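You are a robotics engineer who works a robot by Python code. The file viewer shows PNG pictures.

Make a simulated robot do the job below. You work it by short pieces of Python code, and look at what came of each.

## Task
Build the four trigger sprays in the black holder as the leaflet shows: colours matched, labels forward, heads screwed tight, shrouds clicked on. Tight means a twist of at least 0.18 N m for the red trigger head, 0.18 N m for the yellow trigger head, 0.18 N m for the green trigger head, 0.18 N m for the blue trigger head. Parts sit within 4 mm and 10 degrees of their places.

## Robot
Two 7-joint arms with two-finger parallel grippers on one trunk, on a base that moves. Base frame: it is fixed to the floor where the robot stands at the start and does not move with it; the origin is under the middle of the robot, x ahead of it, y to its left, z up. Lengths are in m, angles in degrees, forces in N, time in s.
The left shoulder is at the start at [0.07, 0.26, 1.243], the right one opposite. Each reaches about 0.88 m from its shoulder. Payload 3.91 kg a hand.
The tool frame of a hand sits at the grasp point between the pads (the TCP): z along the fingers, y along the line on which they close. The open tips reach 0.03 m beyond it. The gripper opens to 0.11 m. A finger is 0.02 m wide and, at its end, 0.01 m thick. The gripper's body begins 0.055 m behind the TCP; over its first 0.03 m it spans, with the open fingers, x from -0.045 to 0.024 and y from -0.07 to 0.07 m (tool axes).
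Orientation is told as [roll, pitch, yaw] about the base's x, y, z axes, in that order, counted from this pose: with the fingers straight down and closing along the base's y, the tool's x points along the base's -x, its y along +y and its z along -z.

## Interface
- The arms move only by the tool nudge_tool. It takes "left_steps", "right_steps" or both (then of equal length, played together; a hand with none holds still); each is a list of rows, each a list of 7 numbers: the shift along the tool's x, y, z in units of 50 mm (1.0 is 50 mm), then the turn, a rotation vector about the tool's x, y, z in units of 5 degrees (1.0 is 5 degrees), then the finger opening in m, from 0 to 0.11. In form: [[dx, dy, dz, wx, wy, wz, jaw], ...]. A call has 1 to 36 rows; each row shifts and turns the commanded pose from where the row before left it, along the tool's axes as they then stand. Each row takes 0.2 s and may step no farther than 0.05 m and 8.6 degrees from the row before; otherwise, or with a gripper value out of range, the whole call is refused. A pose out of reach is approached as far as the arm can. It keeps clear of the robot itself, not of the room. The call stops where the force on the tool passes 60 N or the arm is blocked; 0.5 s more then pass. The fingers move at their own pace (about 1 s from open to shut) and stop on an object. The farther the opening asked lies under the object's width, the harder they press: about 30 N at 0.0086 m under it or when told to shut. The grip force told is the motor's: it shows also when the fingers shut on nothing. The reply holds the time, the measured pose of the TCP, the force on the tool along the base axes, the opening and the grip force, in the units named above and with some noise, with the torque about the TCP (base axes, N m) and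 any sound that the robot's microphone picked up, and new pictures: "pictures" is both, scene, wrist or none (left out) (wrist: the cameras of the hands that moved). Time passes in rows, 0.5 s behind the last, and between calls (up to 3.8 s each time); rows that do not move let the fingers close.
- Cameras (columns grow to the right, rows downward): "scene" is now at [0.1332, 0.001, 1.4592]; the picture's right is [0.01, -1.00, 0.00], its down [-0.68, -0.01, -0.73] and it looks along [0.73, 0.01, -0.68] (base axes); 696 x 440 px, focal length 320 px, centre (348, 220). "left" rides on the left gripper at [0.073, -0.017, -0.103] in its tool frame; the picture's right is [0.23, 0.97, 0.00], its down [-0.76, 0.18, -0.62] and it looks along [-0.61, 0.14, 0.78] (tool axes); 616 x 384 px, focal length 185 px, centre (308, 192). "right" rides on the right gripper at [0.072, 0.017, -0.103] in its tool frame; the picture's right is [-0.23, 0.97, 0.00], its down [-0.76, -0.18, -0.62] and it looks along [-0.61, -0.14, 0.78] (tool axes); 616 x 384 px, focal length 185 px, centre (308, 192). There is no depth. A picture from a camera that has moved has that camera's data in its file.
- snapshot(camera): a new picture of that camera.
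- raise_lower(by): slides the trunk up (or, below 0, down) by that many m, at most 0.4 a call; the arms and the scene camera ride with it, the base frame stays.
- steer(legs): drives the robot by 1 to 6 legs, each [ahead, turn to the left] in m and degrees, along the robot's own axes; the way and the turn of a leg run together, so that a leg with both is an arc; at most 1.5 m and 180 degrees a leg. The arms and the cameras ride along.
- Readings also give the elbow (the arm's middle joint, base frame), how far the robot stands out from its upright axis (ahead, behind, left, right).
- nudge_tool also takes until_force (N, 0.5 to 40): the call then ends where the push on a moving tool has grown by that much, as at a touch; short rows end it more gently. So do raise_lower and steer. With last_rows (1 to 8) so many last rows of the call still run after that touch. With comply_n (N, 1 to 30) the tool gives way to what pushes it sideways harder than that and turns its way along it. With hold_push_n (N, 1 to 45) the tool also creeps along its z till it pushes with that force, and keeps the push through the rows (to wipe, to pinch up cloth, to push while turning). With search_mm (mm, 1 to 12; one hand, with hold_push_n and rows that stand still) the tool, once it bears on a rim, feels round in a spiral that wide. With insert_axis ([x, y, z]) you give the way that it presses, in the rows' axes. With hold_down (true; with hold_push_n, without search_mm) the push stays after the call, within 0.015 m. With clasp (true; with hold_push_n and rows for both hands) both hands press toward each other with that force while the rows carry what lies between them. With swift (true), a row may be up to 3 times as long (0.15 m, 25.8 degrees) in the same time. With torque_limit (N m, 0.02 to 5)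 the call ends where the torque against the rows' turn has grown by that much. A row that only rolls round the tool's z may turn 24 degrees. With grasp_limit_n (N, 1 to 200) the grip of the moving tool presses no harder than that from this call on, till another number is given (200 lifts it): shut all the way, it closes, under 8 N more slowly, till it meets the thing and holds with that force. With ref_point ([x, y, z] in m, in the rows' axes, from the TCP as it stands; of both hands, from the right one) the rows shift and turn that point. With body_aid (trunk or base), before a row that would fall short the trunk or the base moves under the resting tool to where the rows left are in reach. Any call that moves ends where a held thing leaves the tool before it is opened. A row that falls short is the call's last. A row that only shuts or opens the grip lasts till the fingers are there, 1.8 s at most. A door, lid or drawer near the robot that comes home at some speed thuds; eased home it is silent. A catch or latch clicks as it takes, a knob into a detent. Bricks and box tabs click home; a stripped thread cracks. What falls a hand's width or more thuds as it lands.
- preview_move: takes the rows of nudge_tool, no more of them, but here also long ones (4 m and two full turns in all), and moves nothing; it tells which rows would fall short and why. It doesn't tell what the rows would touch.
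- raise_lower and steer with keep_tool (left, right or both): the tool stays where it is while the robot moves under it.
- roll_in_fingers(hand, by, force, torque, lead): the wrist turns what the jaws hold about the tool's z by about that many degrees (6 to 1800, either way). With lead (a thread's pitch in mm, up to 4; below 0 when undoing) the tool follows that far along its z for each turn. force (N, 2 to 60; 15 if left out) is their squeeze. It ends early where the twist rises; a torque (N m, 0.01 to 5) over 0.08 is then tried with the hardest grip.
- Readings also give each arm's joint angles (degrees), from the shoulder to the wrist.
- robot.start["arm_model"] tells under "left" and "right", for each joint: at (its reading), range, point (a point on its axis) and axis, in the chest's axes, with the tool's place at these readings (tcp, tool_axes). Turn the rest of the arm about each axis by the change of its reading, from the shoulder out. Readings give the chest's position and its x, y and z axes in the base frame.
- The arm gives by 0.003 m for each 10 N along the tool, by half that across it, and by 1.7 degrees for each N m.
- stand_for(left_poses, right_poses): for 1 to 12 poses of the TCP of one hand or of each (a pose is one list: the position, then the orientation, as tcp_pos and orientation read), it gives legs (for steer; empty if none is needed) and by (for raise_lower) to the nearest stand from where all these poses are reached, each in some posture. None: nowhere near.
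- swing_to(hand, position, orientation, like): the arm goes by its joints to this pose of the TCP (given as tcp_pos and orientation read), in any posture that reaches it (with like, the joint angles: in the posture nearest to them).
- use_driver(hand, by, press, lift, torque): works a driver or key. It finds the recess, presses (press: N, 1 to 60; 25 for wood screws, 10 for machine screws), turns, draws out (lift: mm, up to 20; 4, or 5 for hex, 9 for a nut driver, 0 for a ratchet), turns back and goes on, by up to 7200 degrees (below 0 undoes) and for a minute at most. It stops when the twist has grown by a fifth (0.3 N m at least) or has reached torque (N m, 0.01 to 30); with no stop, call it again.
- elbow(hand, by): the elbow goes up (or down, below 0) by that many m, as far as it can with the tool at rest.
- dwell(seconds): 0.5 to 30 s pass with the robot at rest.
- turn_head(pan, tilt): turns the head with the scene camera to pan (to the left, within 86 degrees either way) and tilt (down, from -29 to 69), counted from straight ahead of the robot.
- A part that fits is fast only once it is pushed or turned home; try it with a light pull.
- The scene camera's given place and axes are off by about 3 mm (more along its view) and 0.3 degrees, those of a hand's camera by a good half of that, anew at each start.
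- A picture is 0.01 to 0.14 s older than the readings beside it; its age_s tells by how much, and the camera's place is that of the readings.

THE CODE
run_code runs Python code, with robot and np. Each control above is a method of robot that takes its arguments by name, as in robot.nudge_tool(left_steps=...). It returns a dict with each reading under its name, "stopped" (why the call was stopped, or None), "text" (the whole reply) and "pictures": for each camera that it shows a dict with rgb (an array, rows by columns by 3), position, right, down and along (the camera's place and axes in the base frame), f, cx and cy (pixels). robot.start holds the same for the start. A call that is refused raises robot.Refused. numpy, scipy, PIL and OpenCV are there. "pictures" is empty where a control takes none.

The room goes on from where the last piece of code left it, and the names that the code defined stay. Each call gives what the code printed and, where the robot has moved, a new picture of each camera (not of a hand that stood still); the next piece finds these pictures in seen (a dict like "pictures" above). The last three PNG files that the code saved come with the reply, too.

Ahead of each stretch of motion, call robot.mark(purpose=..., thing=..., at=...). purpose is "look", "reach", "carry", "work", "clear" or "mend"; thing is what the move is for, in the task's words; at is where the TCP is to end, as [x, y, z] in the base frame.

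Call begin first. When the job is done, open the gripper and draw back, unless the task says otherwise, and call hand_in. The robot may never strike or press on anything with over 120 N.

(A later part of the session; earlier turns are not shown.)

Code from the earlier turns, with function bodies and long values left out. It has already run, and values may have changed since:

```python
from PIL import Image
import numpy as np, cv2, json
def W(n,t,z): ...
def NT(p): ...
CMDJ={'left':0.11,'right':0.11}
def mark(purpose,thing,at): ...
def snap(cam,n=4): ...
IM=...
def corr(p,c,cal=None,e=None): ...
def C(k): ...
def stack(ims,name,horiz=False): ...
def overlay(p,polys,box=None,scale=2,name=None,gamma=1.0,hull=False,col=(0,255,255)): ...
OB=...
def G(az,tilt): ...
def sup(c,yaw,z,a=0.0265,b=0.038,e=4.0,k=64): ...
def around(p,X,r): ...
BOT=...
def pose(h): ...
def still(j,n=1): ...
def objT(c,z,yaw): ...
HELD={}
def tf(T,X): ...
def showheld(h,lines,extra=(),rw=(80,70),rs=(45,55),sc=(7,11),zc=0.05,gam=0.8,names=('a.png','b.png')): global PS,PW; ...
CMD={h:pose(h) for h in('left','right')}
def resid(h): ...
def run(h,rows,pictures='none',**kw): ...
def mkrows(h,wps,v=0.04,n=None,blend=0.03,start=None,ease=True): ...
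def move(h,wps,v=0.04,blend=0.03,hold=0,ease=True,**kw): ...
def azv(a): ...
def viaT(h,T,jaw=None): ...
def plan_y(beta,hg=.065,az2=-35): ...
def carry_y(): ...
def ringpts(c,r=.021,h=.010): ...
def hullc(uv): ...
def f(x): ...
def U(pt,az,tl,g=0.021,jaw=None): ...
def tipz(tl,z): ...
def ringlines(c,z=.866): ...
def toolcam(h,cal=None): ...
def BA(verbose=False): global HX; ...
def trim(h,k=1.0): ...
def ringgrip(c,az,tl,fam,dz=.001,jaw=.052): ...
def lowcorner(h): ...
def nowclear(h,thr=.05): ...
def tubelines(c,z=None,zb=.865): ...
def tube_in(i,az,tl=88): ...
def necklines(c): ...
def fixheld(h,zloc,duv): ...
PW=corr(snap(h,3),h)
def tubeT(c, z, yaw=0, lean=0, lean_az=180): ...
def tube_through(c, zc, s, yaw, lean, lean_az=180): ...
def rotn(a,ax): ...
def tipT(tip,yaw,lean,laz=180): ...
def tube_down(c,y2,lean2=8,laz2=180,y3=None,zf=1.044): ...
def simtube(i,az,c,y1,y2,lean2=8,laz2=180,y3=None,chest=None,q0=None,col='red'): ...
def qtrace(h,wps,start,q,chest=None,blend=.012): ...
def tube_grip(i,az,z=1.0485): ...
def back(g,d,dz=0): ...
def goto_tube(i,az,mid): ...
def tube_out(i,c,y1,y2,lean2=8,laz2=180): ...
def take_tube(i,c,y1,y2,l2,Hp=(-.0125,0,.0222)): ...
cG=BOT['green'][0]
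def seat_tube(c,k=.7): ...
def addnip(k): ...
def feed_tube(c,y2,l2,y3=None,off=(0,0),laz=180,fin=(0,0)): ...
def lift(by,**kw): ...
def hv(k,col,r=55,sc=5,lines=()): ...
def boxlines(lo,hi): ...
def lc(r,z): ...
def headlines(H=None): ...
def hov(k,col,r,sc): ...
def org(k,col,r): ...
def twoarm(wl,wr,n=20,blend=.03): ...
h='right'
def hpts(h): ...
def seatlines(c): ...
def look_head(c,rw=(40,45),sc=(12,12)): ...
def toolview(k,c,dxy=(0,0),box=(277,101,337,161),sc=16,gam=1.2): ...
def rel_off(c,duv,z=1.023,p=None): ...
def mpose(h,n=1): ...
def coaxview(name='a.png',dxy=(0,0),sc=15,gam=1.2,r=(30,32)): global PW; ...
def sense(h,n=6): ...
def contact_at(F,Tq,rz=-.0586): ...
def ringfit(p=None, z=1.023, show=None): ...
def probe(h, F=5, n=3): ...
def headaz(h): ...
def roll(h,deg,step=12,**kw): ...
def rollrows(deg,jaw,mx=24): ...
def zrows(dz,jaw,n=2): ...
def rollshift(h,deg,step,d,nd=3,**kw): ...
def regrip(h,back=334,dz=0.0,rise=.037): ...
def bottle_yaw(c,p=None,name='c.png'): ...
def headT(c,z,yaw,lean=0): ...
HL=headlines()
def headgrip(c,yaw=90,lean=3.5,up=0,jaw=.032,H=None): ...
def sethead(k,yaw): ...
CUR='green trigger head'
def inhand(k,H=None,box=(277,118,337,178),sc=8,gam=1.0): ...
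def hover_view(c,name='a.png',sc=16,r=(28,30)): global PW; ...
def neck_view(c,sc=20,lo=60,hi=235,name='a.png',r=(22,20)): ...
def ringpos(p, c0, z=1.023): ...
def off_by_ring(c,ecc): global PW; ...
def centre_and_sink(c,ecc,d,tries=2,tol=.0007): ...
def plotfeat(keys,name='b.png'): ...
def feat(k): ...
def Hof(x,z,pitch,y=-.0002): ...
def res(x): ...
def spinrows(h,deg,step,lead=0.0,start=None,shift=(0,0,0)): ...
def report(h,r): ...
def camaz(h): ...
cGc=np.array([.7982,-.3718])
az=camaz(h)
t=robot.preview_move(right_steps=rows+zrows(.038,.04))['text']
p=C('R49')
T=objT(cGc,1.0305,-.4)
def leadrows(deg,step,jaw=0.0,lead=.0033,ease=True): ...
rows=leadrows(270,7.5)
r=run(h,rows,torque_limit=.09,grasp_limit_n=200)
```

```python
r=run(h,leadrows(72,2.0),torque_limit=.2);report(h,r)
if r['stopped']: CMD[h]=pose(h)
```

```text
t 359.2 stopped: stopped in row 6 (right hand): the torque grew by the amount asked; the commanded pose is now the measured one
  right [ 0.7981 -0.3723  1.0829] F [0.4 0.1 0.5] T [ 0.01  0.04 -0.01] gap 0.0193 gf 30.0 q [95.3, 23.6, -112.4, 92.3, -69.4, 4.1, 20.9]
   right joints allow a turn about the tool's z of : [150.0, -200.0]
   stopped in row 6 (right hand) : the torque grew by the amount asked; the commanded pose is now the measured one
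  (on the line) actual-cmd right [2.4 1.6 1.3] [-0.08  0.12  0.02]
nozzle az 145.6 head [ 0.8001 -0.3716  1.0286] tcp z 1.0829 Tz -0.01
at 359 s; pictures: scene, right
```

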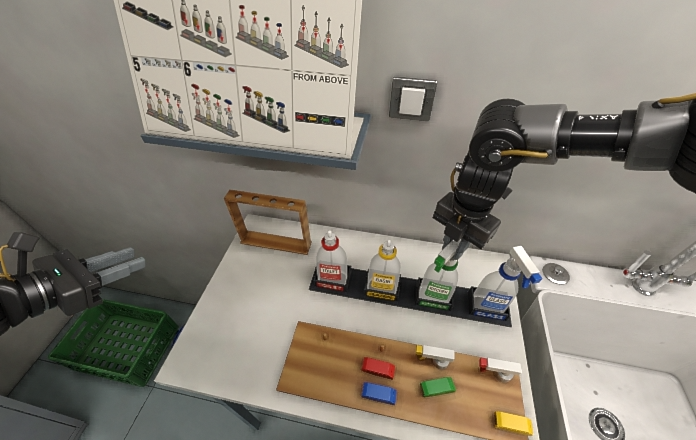

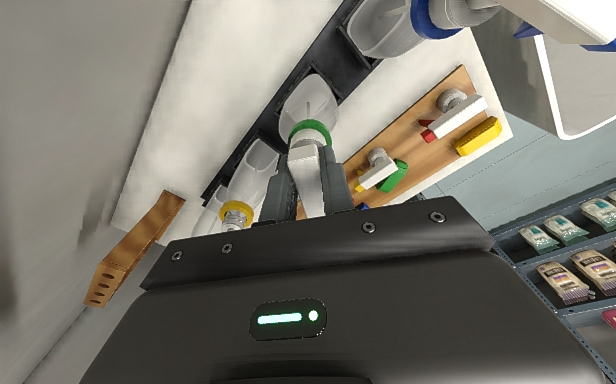

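```python
def helix(deg,mx=16,jaw=0.0,lead=.0033,slow0=0):
    s=np.sign(deg);a=[5.0*s]*slow0;rest=deg-sum(a);n=int(np.ceil(abs(rest)/mx))+1;w=np.ones(n);w[0]=w[-1]=.5
    while abs(rest)/w.sum()>mx: n+=1;w=np.ones(n);w[0]=w[-1]=.5
    a+=list(rest*w/w.sum());return [[0,0,float(lead*x/360/.05),0,0,float(x/5),jaw] for x in a]
def vertical_at(h,c,z,jaw):
    return (W(c[0],c[1],z),G(camaz(h),0),jaw)
CMD[h]=(W(.7982,-.3720,1.0838),G(-34.4,0));print(resid(h))
mark('mend',CUR,CMD[h][0]+[0,0,.007])
rows=helix(-194,16,slow0=5);print(robot.preview_move(right_steps=rows)['text'][:200])
r=run(h,rows,swift=True);report(h,r)
def regrip2(h,roll,dz=0.0,rise=.037,purpose=None):
    rows=still(.04,1)+zrows(-rise,.04)+rollrows(roll,.04)+zrows(rise+dz,.04)
    t=robot.preview_move(**{h+'_steps':rows})['text'];assert t.startswith('every'),t
    if purpose is None: mark('reach',CUR,CMD[h][0])
    r=run(h,rows);assert not r['stopped']
    if purpose is None: mark('work',CUR,CMD[h][0])
    r=run(h,still(0.0,1),grasp_limit_n=14);assert r[h+'_finger_gap']<.0215,r[h+'_finger_gap'];return r
r=regrip2(h,336,purpose='mend')
r=run(h,helix(-336,16),swift=True,grasp_limit_n=200);report(h,r)
showheld(h,HL,rw=(40,55),rs=(45,55),sc=(6,7),zc=0.02,gam=1.0)
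```

```text
(array([1.7, 0.1, 1.3]), array([ 0.12, -0.13,  0.04]))
every row is in reach
t 363.0 stopped: None
  right [ 0.7979 -0.3713  1.0843] F [ 1.5 -0.6 -0.2] T [-0.02 -0.15 -0.02] gap 0.0193 gf 29.9 q [105.6, 18.1, -132.6, 95.6, -51.0, 10.9, -165.8]
   right joints allow a turn about the tool's z of : [350.0, -10.0]
  actual-cmd right [-0.8  0.8 -0. ] [ 0.36 -0.39  0.09]
nozzle az -20.3 head [ 0.7977 -0.371   1.0291] tcp z 1.0843 Tz -0.02
t 368.0 stopped: None
  right [ 0.7978 -0.369   1.0849] F [-0.5  0.3 -0.3] T [ 0.02  0.01 -0.03] gap 0.0402 gf 0.0 q [95.3, 23.5, -112.2, 92.7, -69.4, 3.7, 163.2]
   right joints allow a turn about the tool's z of : [10.0, -340.0]
  actual-cmd right [-0.7  1.5 -0.3] [ 0.26 -0.12  0.18]
t 369.7 stopped: None
  right [ 0.7981 -0.3689  1.085 ] F [-0.2 -0.4  1. ] T [ 0.02 -0.02 -0.01] gap 0.0196 gf 11.4 q [95.2, 23.4, -112.2, 92.2, -69.6, 4.2, 163.1]
   right_mean force : [-0.09, -0.16, 0.34]
   right joints allow a turn about the tool's z of : [10.0, -340.0]
  actual-cmd right [-1.1  2.2 -0.4] [0.12 0.23 0.1 ]
t 374.5 stopped: None
  right [ 0.7979 -0.3717  1.0879] F [ 0.9 -0.4  0.8] T [ 0.02  0.04 -0.03] gap 0.0189 gf 29.7 q [106.4, 18.0, -133.0, 95.6, -50.7, 12.2, -165.9]
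   right joints allow a turn about the tool's z of : [350.0, -10.0]
  actual-cmd right [ 0.1 -0.1  0.4] [0.4  0.17 0.22]
nozzle az -20.2 head [ 0.7981 -0.3719  1.0325] tcp z 1.0879 Tz -0.03
boxes (267, 101, 347, 211) (406, 196, 496, 306)
at 375 s; pictures: scene, right, a.png, b.png
```

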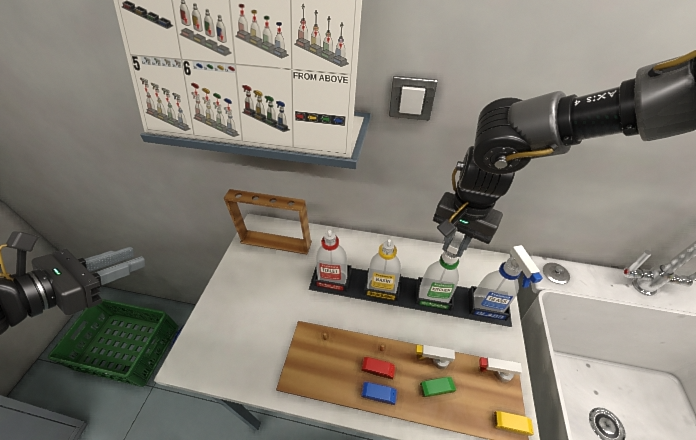

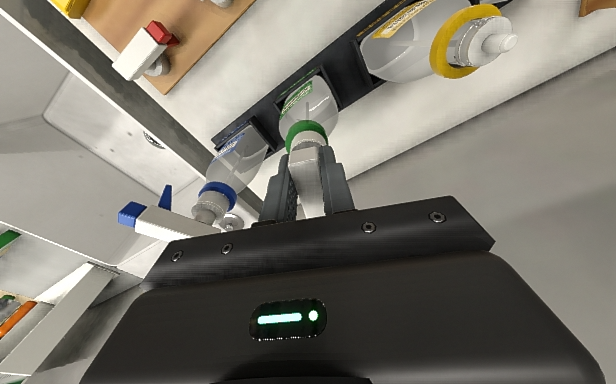

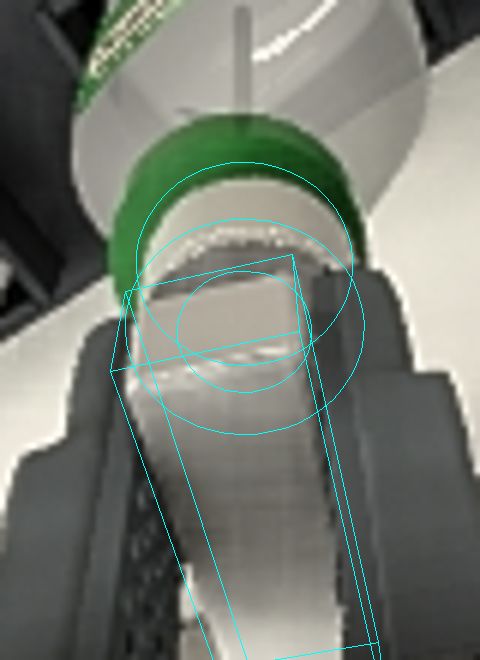

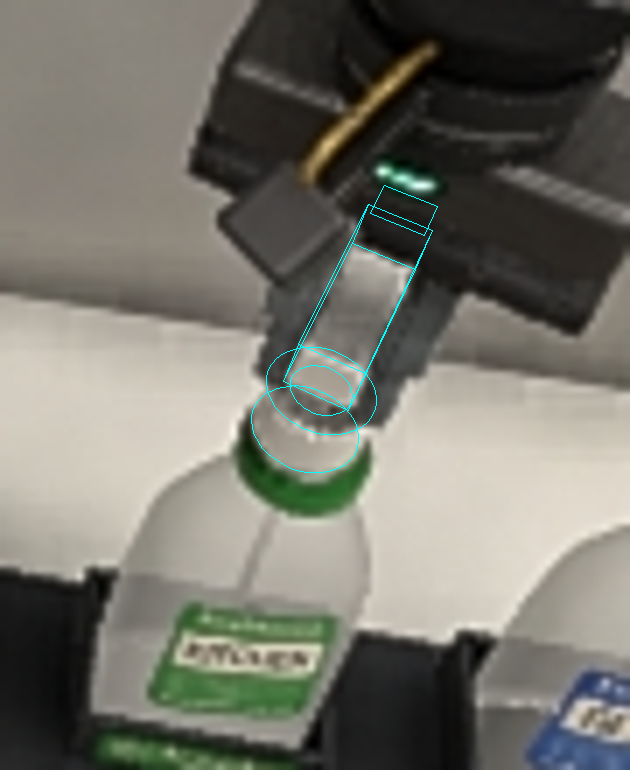

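```python
rows=still(.04,1)+zrows(-.037,.04)+rollrows(336,.04)
r=run(h,rows)
def over_view(c,z,yaw,name='a.png'):
    global PW
    PW=corr(snap(h,5),h);T=objT(c,z,yaw);overlay(PW,[tf(T,x) for x in HL],(258,95,358,215),8,name,1.0);a,A=pose(h);print('tcp',NT(a),'axis',NT(-A[:,2]),'cmd',NT(CMD[h][0]))
over_view(cGc,1.0305,-20.2)
```

```text
t 379.0 stopped: None
  right [ 0.7993 -0.3715  1.1238] F [-0.1  0.3  0.2] T [ 0.01 -0.03 -0.01] gap 0.0402 gf 0.0 q [99.6, 24.4, -111.4, 94.7, -71.4, 7.2, 164.5]
   right joints allow a turn about the tool's z of : [10.0, -350.0]
  actual-cmd right [-0.   0.1 -0.3] [ 0.57 -0.04 -0.11]
tcp [ 0.7982 -0.3719  1.1253] axis [-0.0007 -0.01    0.9999] cmd [ 0.7982 -0.372   1.1257]
at 379 s; pictures: scene, right, a.png
```

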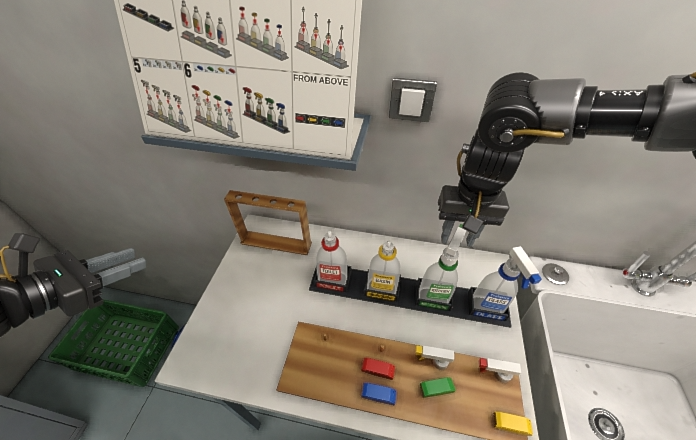

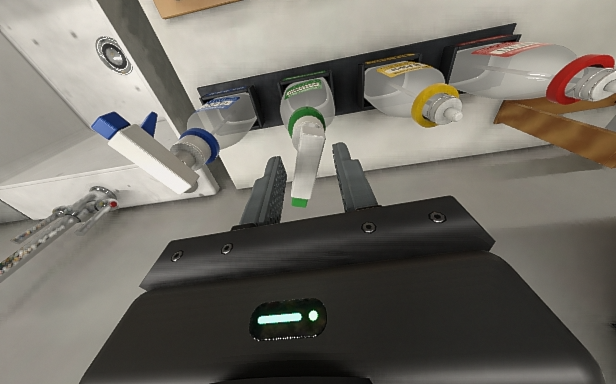

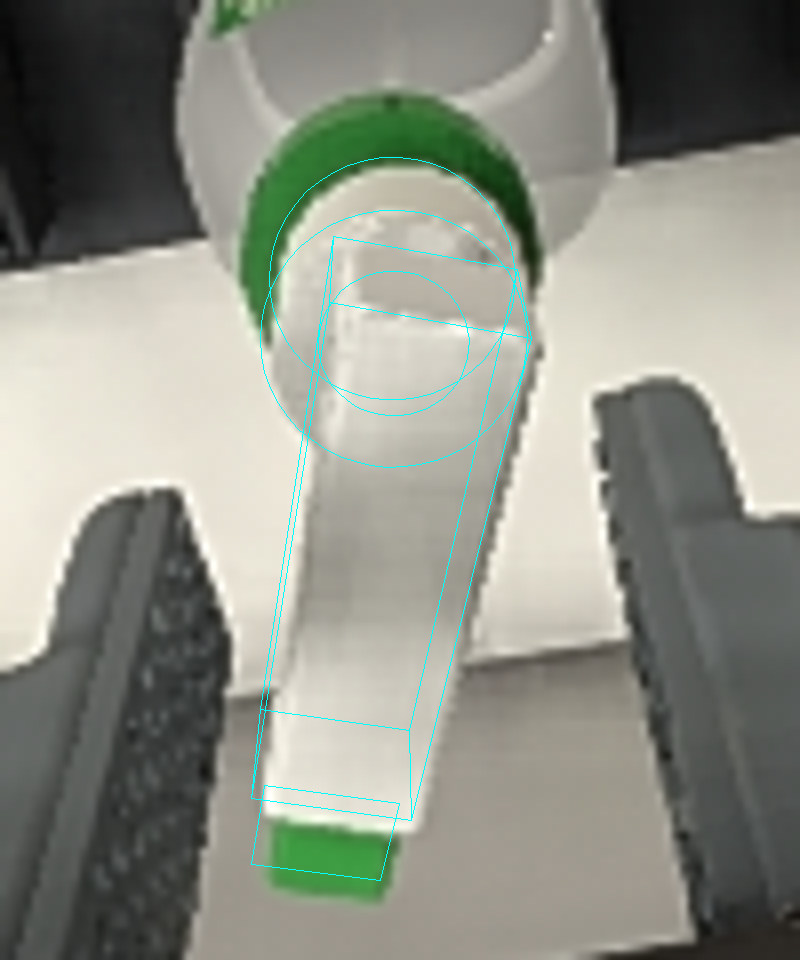

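```python
p,R=CMD[h];Rc=rotn(-.4,(1,0,0))@R
r=move(h,[(p+W(.0006,.0007,-.019),Rc,.04),(p+W(.0006,.0007,-.0378),Rc,.04)],v=.02,blend=0,ease=False)
r=run(h,still(0.0,1),grasp_limit_n=14)
r=run(h,helix(-188,16),swift=True,grasp_limit_n=200);report(h,r)
IM['R50']=(snap('right',6),'right');IM['L50']=(snap('left',6),'left')
r=run(h,zrows(-.004,0.0,2));report(h,r)
IM['R51']=(snap('right',6),'right');IM['L51']=(snap('left',6),'left');IM['S51']=(snap('scene',6),'scene')
stack([inhand('R50',box=(270,100,345,205),sc=6),inhand('R51',box=(270,100,345,205),sc=6)],'a.png',True)
stack([overlay(C(k),[],around(C(k),W(*cG,1.04),32),10,None,1.0) for k in('L50','L51')],'b.png',True)
plotfeat(['R45','R41','R51'],'c.png')
```

```text
t 380.0 stopped: None
  right [ 0.7976 -0.3723  1.0853] F [ 0.1 -0.  -0.8] T [ 0.02 -0.04  0.  ] gap 0.0402 gf 0.0 q [95.4, 23.5, -112.6, 92.4, -69.4, 3.9, 162.7]
   right joints allow a turn about the tool's z of : [10.0, -340.0]
  actual-cmd right [ 0.3 -0.1 -0.8] [0.34 0.02 0.42]
t 381.8 stopped: None
  right [ 0.7975 -0.3716  1.0868] F [ 0.6 -0.4  1.5] T [ 0.   -0.02  0.02] gap 0.0198 gf 12.1 q [96.3, 23.1, -114.1, 92.6, -68.2, 4.6, 163.4]
   right_mean force : [-0.11, 0.06, 0.29]
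   right joints allow a turn about the tool's z of : [10.0, -340.0]
  actual-cmd right [-1.3  0.4 -0.3] [ 0.31 -0.02  0.32]
t 384.8 stopped: None
  right [ 0.7985 -0.3707  1.0881] F [ 1.7 -0.1  1.1] T [-0.    0.02  0.  ] gap 0.0192 gf 30.1 q [103.7, 19.6, -127.4, 94.7, -56.5, 10.2, -19.9]
   right joints allow a turn about the tool's z of : [200.0, -160.0]
  actual-cmd right [ 0.4  0.3 -2.4] [ 0.35 -0.25  0.32]
nozzle az -168.1 head [ 0.7994 -0.3709  1.0307] tcp z 1.0881 Tz 0.0
t 385.6 stopped: None
  right [ 0.7993 -0.3698  1.0906] F [-0.2 -0.2  0. ] T [-0.   -0.04 -0.01] gap 0.0192 gf 29.7 q [104.1, 19.6, -127.2, 94.8, -56.8, 10.5, -19.7]
   right joints allow a turn about the tool's z of : [200.0, -160.0]
  actual-cmd right [-0.6  1.9 -1.4] [ 0.32 -0.29  0.15]
nozzle az -168.2 head [ 0.7984 -0.3692  1.0357] tcp z 1.0906 Tz -0.01
at 386 s; pictures: scene, right, a.png, b.png, c.png
```

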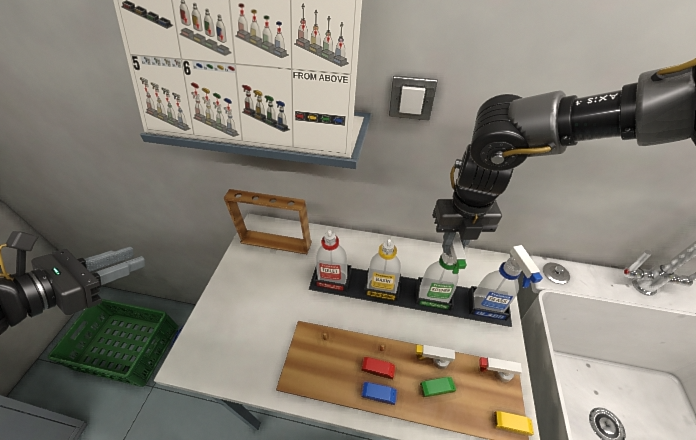

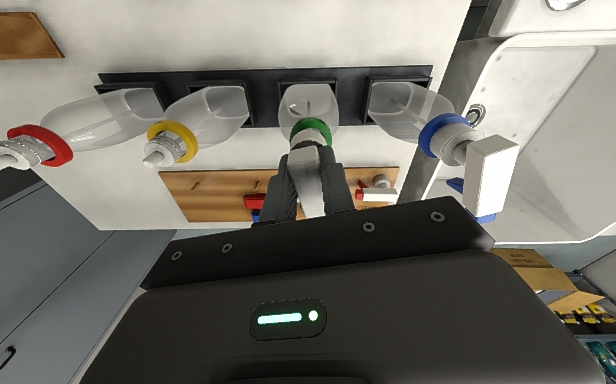

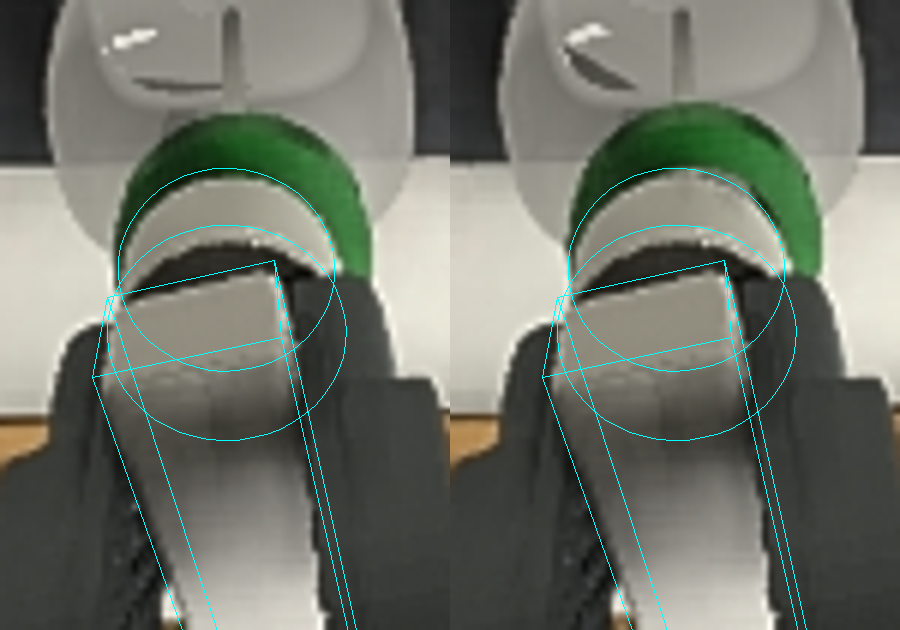

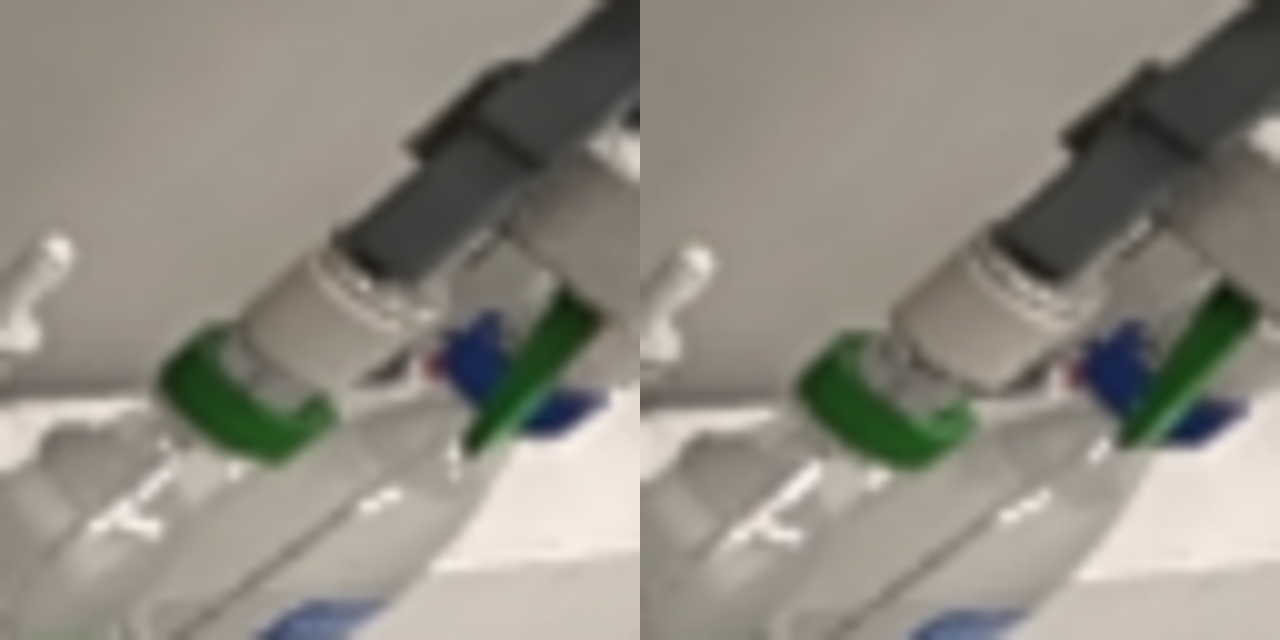

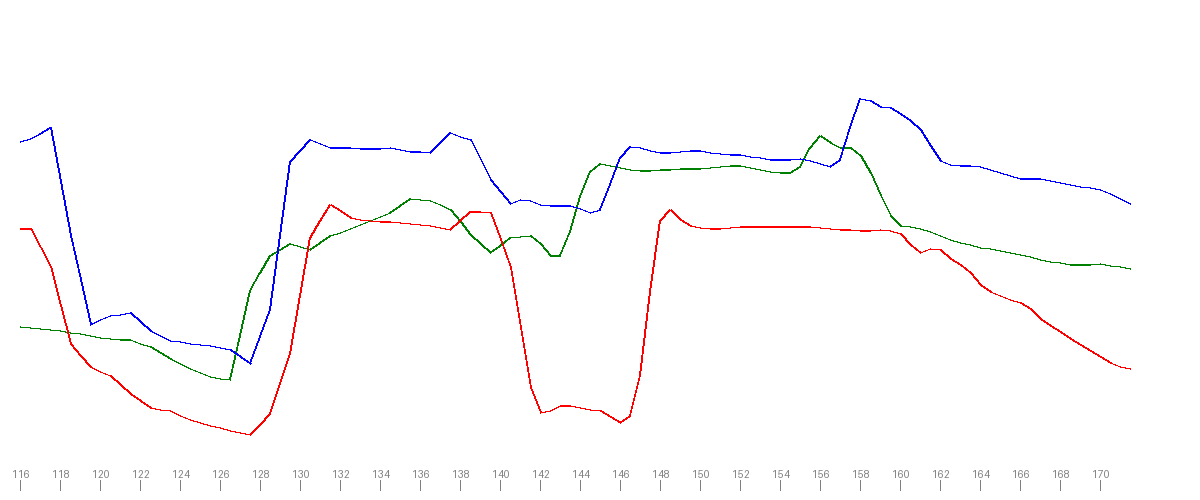

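```python
import inspect
names=[k for k,v in globals().items() if callable(v) and getattr(v,'__module__',None) in (None,'__main__','builtins') and hasattr(v,'__code__')]
print(CMD['right'], CMDJ, HELD.get('right') if isinstance(HELD,dict) else HELD)
print(headaz('right') if True else None, camaz('right'))
```

```text
crop (p, box, scale, name)
ray (p, u, v)
tri (*obs)
proj (p, X)
onz (p, u, v, z)
o2R (o)
R2o (R)
upd (r)
pose (h)
fk (h, q, chest=None, full=False)
ik (h, p, R, q0=None, chest=None, w=0.002, margin=4)
brief (r=None, hs=('left', 'right'))
W (n, t, z)
NT (p)
sim (legs, x)
mk (v)
Rt (yaw, tilt=0, tilt_az=0)
dense_path (p0, R0, j0, wps, blend=0.03)
mkrows (h, wps, v=0.04, n=None, blend=0.03, start=None, ease=True)
move (h, wps, v=0.04, blend=0.03, hold=0, ease=True, **kw)
move2 (wl, wr, v=0.04, blend=0.03, hold=0, **kw)
prev (h, wps, blend=0.03)
mark (purpose, thing, at)
snap (cam, n=4)
cscore (rgb, c)
blob (p, uv, c, rad, U=4, thr=None, hull=True)
camR (p)
corr (p, c, cal=None, e=None)
BA (verbose=False)
C (k)
WW (A)
rect (p, n0, n1, t0, t1, z, res=0.00025, gamma=1.0, grid=0.01, gain=1.0, lines=())
stack (ims, name, horiz=False)
boxpts (lo, hi, k=4)
cylpts (a, b, r, k=14, m=None)
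handparts (h, jaw)
armparts (h, q, jaw, chest=None, tool=None)
overlay (p, polys, box=None, scale=2, name=None, gamma=1.0, hull=False, col=(0, 255, 255))
onn (p, u, v, n)
ont (p, u, v, t)
NTa (X)
sdbox (X, lo, hi)
sdleaf (X)
sdbottle (X, c, yaw, z0=0.849)
clear (P, skip=())
check (h, wps, must=True, **kw)
G (az, tilt)
tcp (pt, R, g=0.021)
arc (pt0, pt1, az0, az1, t0, t1=None, k=3, g=0.021, jaw=None)
lead_in (pt, az, tl, yaw0, yaw1, p0, g=0.021, k=3)
circ (c, r, z=None, k=48)
sup (c, yaw, z, a=0.0265, b=0.038, e=4.0, k=64)
botlines (c, yaw, z0=0.849)
around (p, X, r)
rectpts (c, a, b, z)
pocketlines ()
add (k, box, sc, **d)
hand_of (p, h)
pose_read (h)
padlines (p, h, gap)
run (h, rows, pictures='none', **kw)
still (j, n=1)
err (h, p, R)
Tm (p, R)
objT (c, z, yaw)
grab (h, To)
via (h, c, z, yaw, jaw=None)
heldT (h)
tf (T, X)
loc (X)
showheld (h, lines, extra=(), rw=(80, 70), rs=(45, 55), sc=(7, 11), zc=0.05, gam=0.8, names=('a.png', 'b.png'))
integrate (pR, rows)
resid (h)
after (h, rows, r, kw)
run2 (a, b, pictures='none', **kw)
_mk (h, wps, v=0.04, n=None, blend=0.03, start=None, ease=True)
turned (wps, dh)
chest_at (dh=0, dz=0)
prevl (h, wps, dh=0, dz=0)
P (pt, az, tl, g=0.021, jaw=None)
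redpath (a, tl)
steer (legs, **kw)
neck_in_jaws (h, c, z)
short (r)
_check (h, wps, skip=(), held=None, blend=0.03, thr=0.035, pv=True, start=None, q0=None, chest=None)
sols (h, p, R, chest, n=14)
greenpath (a, tl)
yelpath (a, tl)
shiftcmd (h, d)
azv (a)
viaT (h, T, jaw=None)
plan_y (beta, hg=0.065, az2=-35)
carry_y ()
ringpts (c, r=0.021, h=0.01)
hullc (uv)
U (pt, az, tl, g=0.021, jaw=None)
tipz (tl, z)
ringlines (c, z=0.866)
toolcam (h, cal=None)
necklines (c)
trim (h, k=1.0)
ringgrip (c, az, tl, fam, dz=0.001, jaw=0.052)
lowcorner (h)
nowclear (h, thr=0.05)
tubelines (c, z=None, zb=0.865)
tube_in (i, az, tl=88)
fixheld (h, zloc, duv)
tubeT (c, z, yaw=0, lean=0, lean_az=180)
tube_through (c, zc, s, yaw, lean, lean_az=180)
rotn (a, ax)
tipT (tip, yaw, lean, laz=180)
tube_out (i, c, y1, y2, lean2=8, laz2=180)
tube_down (c, y2, lean2=8, laz2=180, y3=None, zf=1.044)
simtube (i, az, c, y1, y2, lean2=8, laz2=180, y3=None, chest=None, q0=None, col='red')
qtrace (h, wps, start, q, chest=None, blend=0.012)
tube_grip (i, az, z=1.0485)
back (g, d, dz=0)
goto_tube (i, az, mid)
take_tube (i, c, y1, y2, l2, Hp=(-0.0125, 0, 0.0222))
feed_tube (c, y2, l2, y3=None, off=(0, 0), laz=180, fin=(0, 0))
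seat_tube (c, k=0.7)
addnip (k)
lift (by, **kw)
hv (k, col, r=55, sc=5, lines=())
boxlines (lo, hi)
lc (r, z)
headlines (H=None)
hov (k, col, r, sc)
org (k, col, r)
res (x)
twoarm (wl, wr, n=20, blend=0.03)
mpose (h, n=1)
hpts (h)
seatlines (c)
look_head (c, rw=(40, 45), sc=(12, 12))
rel_off (c, duv, z=1.023, p=None)
toolview (k, c, dxy=(0, 0), box=(277, 101, 337, 161), sc=16, gam=1.2)
coaxview (name='a.png', dxy=(0, 0), sc=15, gam=1.2, r=(30, 32))
sense (h, n=6)
contact_at (F, Tq, rz=-0.0586)
ringfit (p=None, z=1.023, show=None)
probe (h, F=5, n=3)
headaz (h)
roll (h, deg, step=12, **kw)
rollrows (deg, jaw, mx=24)
zrows (dz, jaw, n=2)
rollshift (h, deg, step, d, nd=3, **kw)
regrip (h, back=334, dz=0.0, rise=0.037)
bottle_yaw (c, p=None, name='c.png')
headT (c, z, yaw, lean=0)
headgrip (c, yaw=90, lean=3.5, up=0, jaw=0.032, H=None)
sethead (k, yaw)
inhand (k, H=None, box=(277, 118, 337, 178), sc=8, gam=1.0)
feat (k)
hover_view (c, name='a.png', sc=16, r=(28, 30))
neck_view (c, sc=20, lo=60, hi=235, name='a.png', r=(22, 20))
ringpos (p, c0, z=1.023)
off_by_ring (c, ecc)
centre_and_sink (c, ecc, d, tries=2, tol=0.0007)
plotfeat (keys, name='b.png')
Hof (x, z, pitch, y=-0.0002)
spinrows (h, deg, step, lead=0.0, start=None, shift=(0, 0, 0))
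report (h, r)
camaz (h)
leadrows (deg, step, jaw=0.0, lead=0.0033, ease=True)
vertical_at (h, c, z, jaw)
regrip2 (h, roll, dz=0.0, rise=0.037, purpose=None)
over_view (c, z, yaw, name='a.png')
(array([ 0.8724, -0.1215,  1.0936]), array([[ 0.878 ,  0.4787,  0.002 ],
       [ 0.4787, -0.878 , -0.0067],
       [-0.0014,  0.0068, -1.    ]])) {'left': 0.028, 'right': 0.0} [[-1.      0.      0.      0.    ]
 [ 0.      1.      0.     -0.0002]
 [ 0.      0.     -1.      0.0565]
 [ 0.      0.      0.      1.    ]]
-168.24995991943294 11.599724977510617
at 386 s; pictures: none, as the robot has not moved
```

```python
print({k:(np.round(v[0],3),np.round(v[1],3)) for k,v in OB.items()})
print(BOT)
over_view(cGc,1.0355,192,'a.png')
ps=corr(snap('scene',4),'scene');Image.fromarray(ps['rgb']).resize((1392,880),Image.LANCZOS).save('b.png')
pl=corr(snap('left',4),'left');Image.fromarray(pl['rgb']).resize((1232,768),Image.LANCZOS).save('c.png')
```

```text
{'shelf': (array([ 0.809, -0.157,  1.237]), array([1.   , 0.282, 1.258])), 'wall': (array([ 0.985, -2.   ,  0.   ]), array([1.2, 2. , 2. ])), 'switch': (array([ 0.967, -0.285,  1.255]), array([ 1.   , -0.195,  1.345])), 'table': (array([ 0.47, -0.59,  0.81]), array([0.985, 0.233, 0.849])), 'board': (array([ 0.504, -0.564,  0.84 ]), array([ 0.66 , -0.043,  0.859])), 'holder': (array([ 0.755, -0.553,  0.84 ]), array([ 0.843, -0.056,  0.886])), 'rack': (array([ 0.872, -0.008,  0.84 ]), array([0.91 , 0.2  , 1.036])), 'sink': (array([ 0.45, -1.3 ,  0.5 ]), array([ 0.99, -0.61,  0.89])), 'tap': (array([ 0.75, -0.95,  0.85]), array([ 0.99, -0.72,  1.2 ])), 'head_yellow': (array([ 0.624, -0.408,  0.85 ]), array([ 0.644, -0.327,  0.917])), 'head_red': (array([ 0.622, -0.543,  0.85 ]), array([ 0.643, -0.462,  0.917])), 'rackfoot': (array([ 0.864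, -0.012,  0.84 ]), array([0.918, 0.203, 0.857])), 'shr_red': (array([ 0.573, -0.289,  0.85 ]), array([ 0.605, -0.215,  0.886])), 'shr_blue': (array([ 0.523, -0.299,  0.85 ]), array([ 0.555, -0.225,  0.886])), 'shr_yellow': (array([ 0.522, -0.567,  0.85 ]), array([ 0.554, -0.493,  0.886])), 'shr_green': (array([ 0.549, -0.419,  0.85 ]), array([ 0.601, -0.345,  0.886])), 'nip_red': (array([ 0.796, -0.105,  1.04 ]), array([ 0.804, -0.097,  1.06 ])), 'rng_red': (array([ 0.781, -0.12 ,  1.014]), array([ 0.819, -0.082,  1.023])), 'nip_yellow': (array([ 0.795, -0.241,  1.04 ]), array([ 0.803, -0.233,  1.06 ])), 'rng_yellow': (array([ 0.78 , -0.256,  1.014]), array([ 0.818, -0.218,  1.023])), 'nip_green': (array([ 0.794, -0.376,  1.04 ]), array([ 0.802, -0.368,  1.06 ])), 'rng_green': (array([ 0.779, -0.391,  1.014]), array([ 0.817, -0.353,  1.023])), 'rng_blue': (array([ 0.78 , -0.525,  1.014]), array([ 0.818, -0.487,  1.023])), 'col_yellow': (array([ 0.617, -0.406,  0.85 ]), array([ 0.651, -0.372,  0.88 ])), 'col_red': (array([ 0.615, -0.541,  0.85 ]), array([ 0.65 , -0.507,  0.88 ])), 'top_blue': (array([ 0.739, -0.539,  1.02 ]), array([ 0.82 , -0.488,  1.083]))}
{'green': (array([ 0.7981, -0.3725]), 180, 0.8555), 'red': (array([ 0.8003, -0.1008]), 180, 0.8555), 'blue': (array([ 0.7984, -0.5052]), 180, 0.8555), 'yellow': (array([ 0.7993, -0.2366]), 180, 0.8555)}
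tcp [ 0.7982 -0.3693  1.0922] axis [-0.0051  0.0013  1.    ] cmd [ 0.7988 -0.3713  1.0936]
at 386 s; pictures: a.png, b.png, c.png
```

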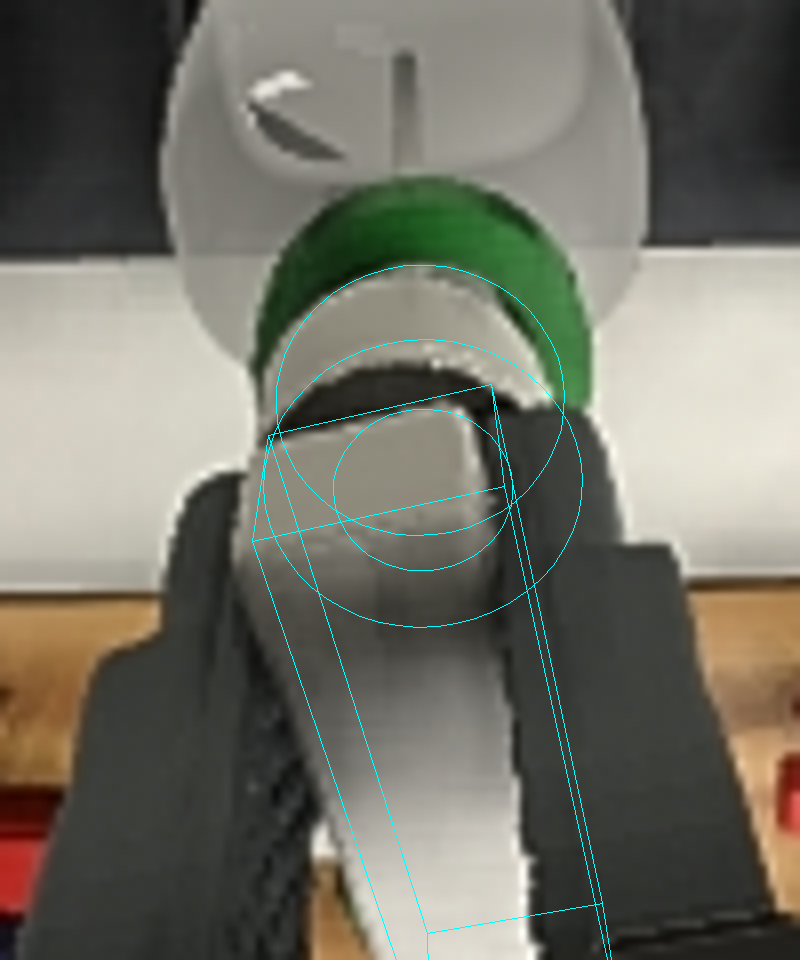

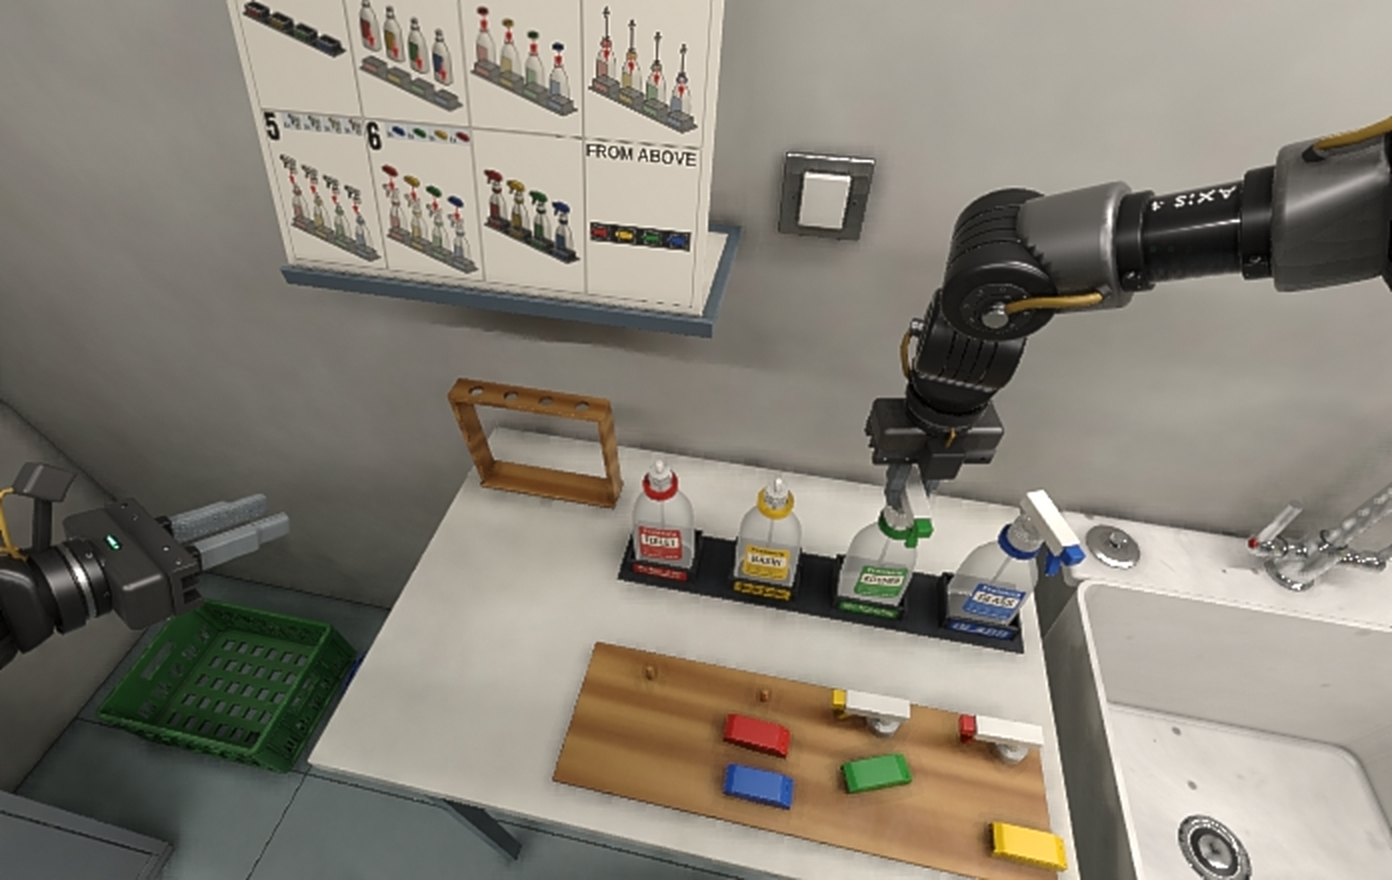

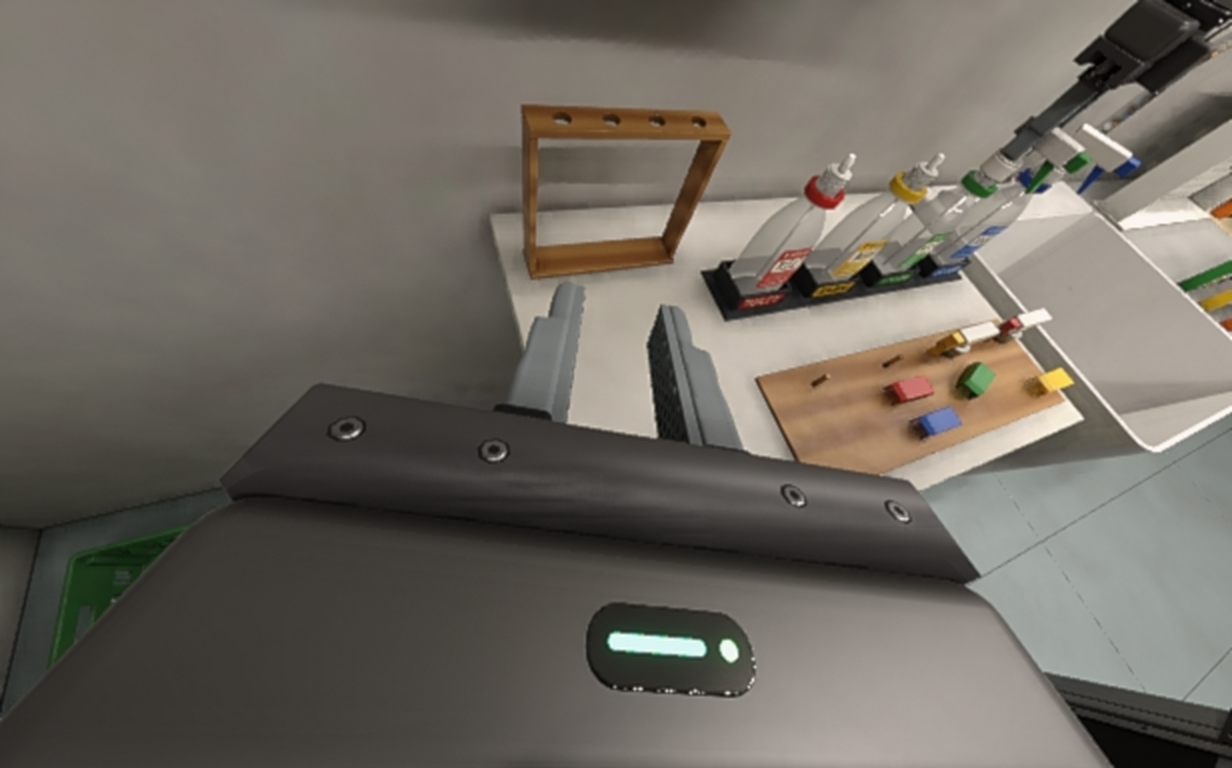

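```python
h='right'
HELD[h]=Hof(-.001,.0565,0)
rows=spinrows(h,91,8.4)
print(robot.preview_move(right_steps=rows)['text'][:100])
mark('mend',CUR,CMD[h][0]-[0,0,.005])
r=run(h,rows);report(h,r)
r=run(h,zrows(.006,0.0,3),until_force=3);report(h,r)
over_view(cGc,1.0315,101,'a.png')
```

```text
every row is in reach
t 388.2 stopped: None
  right [ 0.7971 -0.3713  1.091 ] F [-0.6  0.5 -0.9] T [-0.02 -0.03 -0.01] gap 0.0192 gf 29.9 q [96.4, 23.8, -112.9, 93.1, -69.3, 4.9, 66.1]
   right joints allow a turn about the tool's z of : [110.0, -250.0]
  actual-cmd right [-2.1 -0.4 -1.3] [-0.01 -0.39  0.46]
nozzle az 101.1 head [ 0.7961 -0.3721  1.0358] tcp z 1.091 Tz -0.01
t 389.6 stopped: stopped in row 3 (right hand): the force on the tool changed by as much as was asked; the commanded pose now lies on the row's line, as far along as the tool got
  right [ 0.798  -0.3717  1.0867] F [0.9 0.1 0.4] T [-0.01 -0.06  0.  ] gap 0.0192 gf 30.4 q [95.9, 23.6, -112.9, 92.6, -69.1, 4.6, 66.1]
   right joints allow a turn about the tool's z of : [110.0, -250.0]
   stopped in row 3 (right hand) : the force on the tool changed by as much as was asked; the commanded pose now lies on the row's line, as far along as the tool got
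  (on the line) actual-cmd right [-0.3  0.6 -0. ] [ 0.04 -0.27  0.15]
nozzle az 100.8 head [ 0.7977 -0.3711  1.0317] tcp z 1.0867 Tz 0.0
tcp [ 0.7978 -0.3721  1.0882] axis [ 0.0022 -0.0008  1.    ] cmd [ 0.7981 -0.3727  1.0882]
at 390 s; pictures: scene, right, a.png
```

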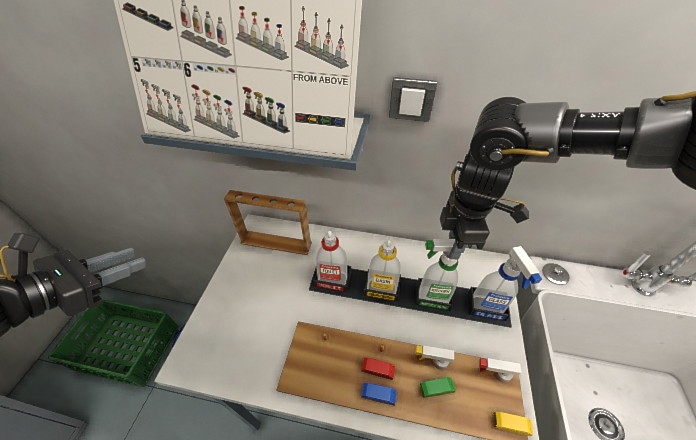

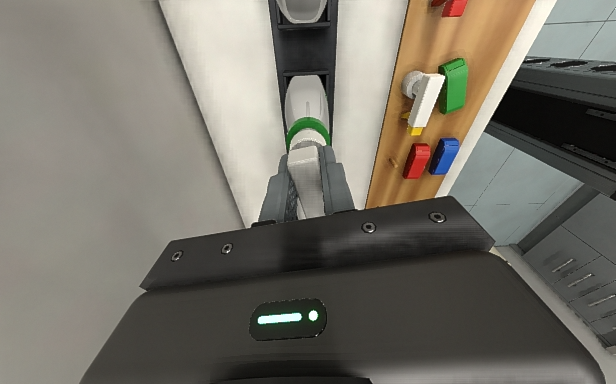

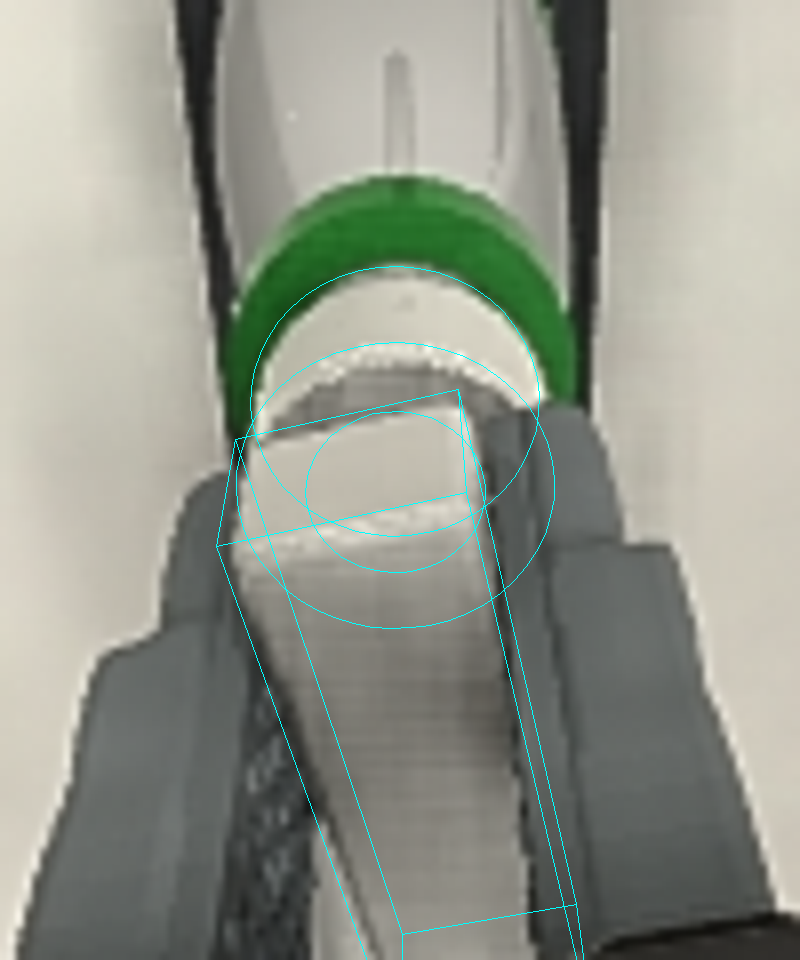

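```python
p=corr(snap(h,6),h)
L=[sup(cGc,180,z) for z in (.886,.95,)]
overlay(p,[W(0,0,0)+x if False else x for x in L],(262,60,352,140),10,'a.png',0.8)
overlay(p,[],(262,60,352,140),10,'b.png',0.8)
ps=corr(snap('scene',6),'scene')
overlay(ps,[],(290,220,550,340),5,'c.png',0.9)
```

```text
at 390 s; pictures: a.png, b.png, c.png
```

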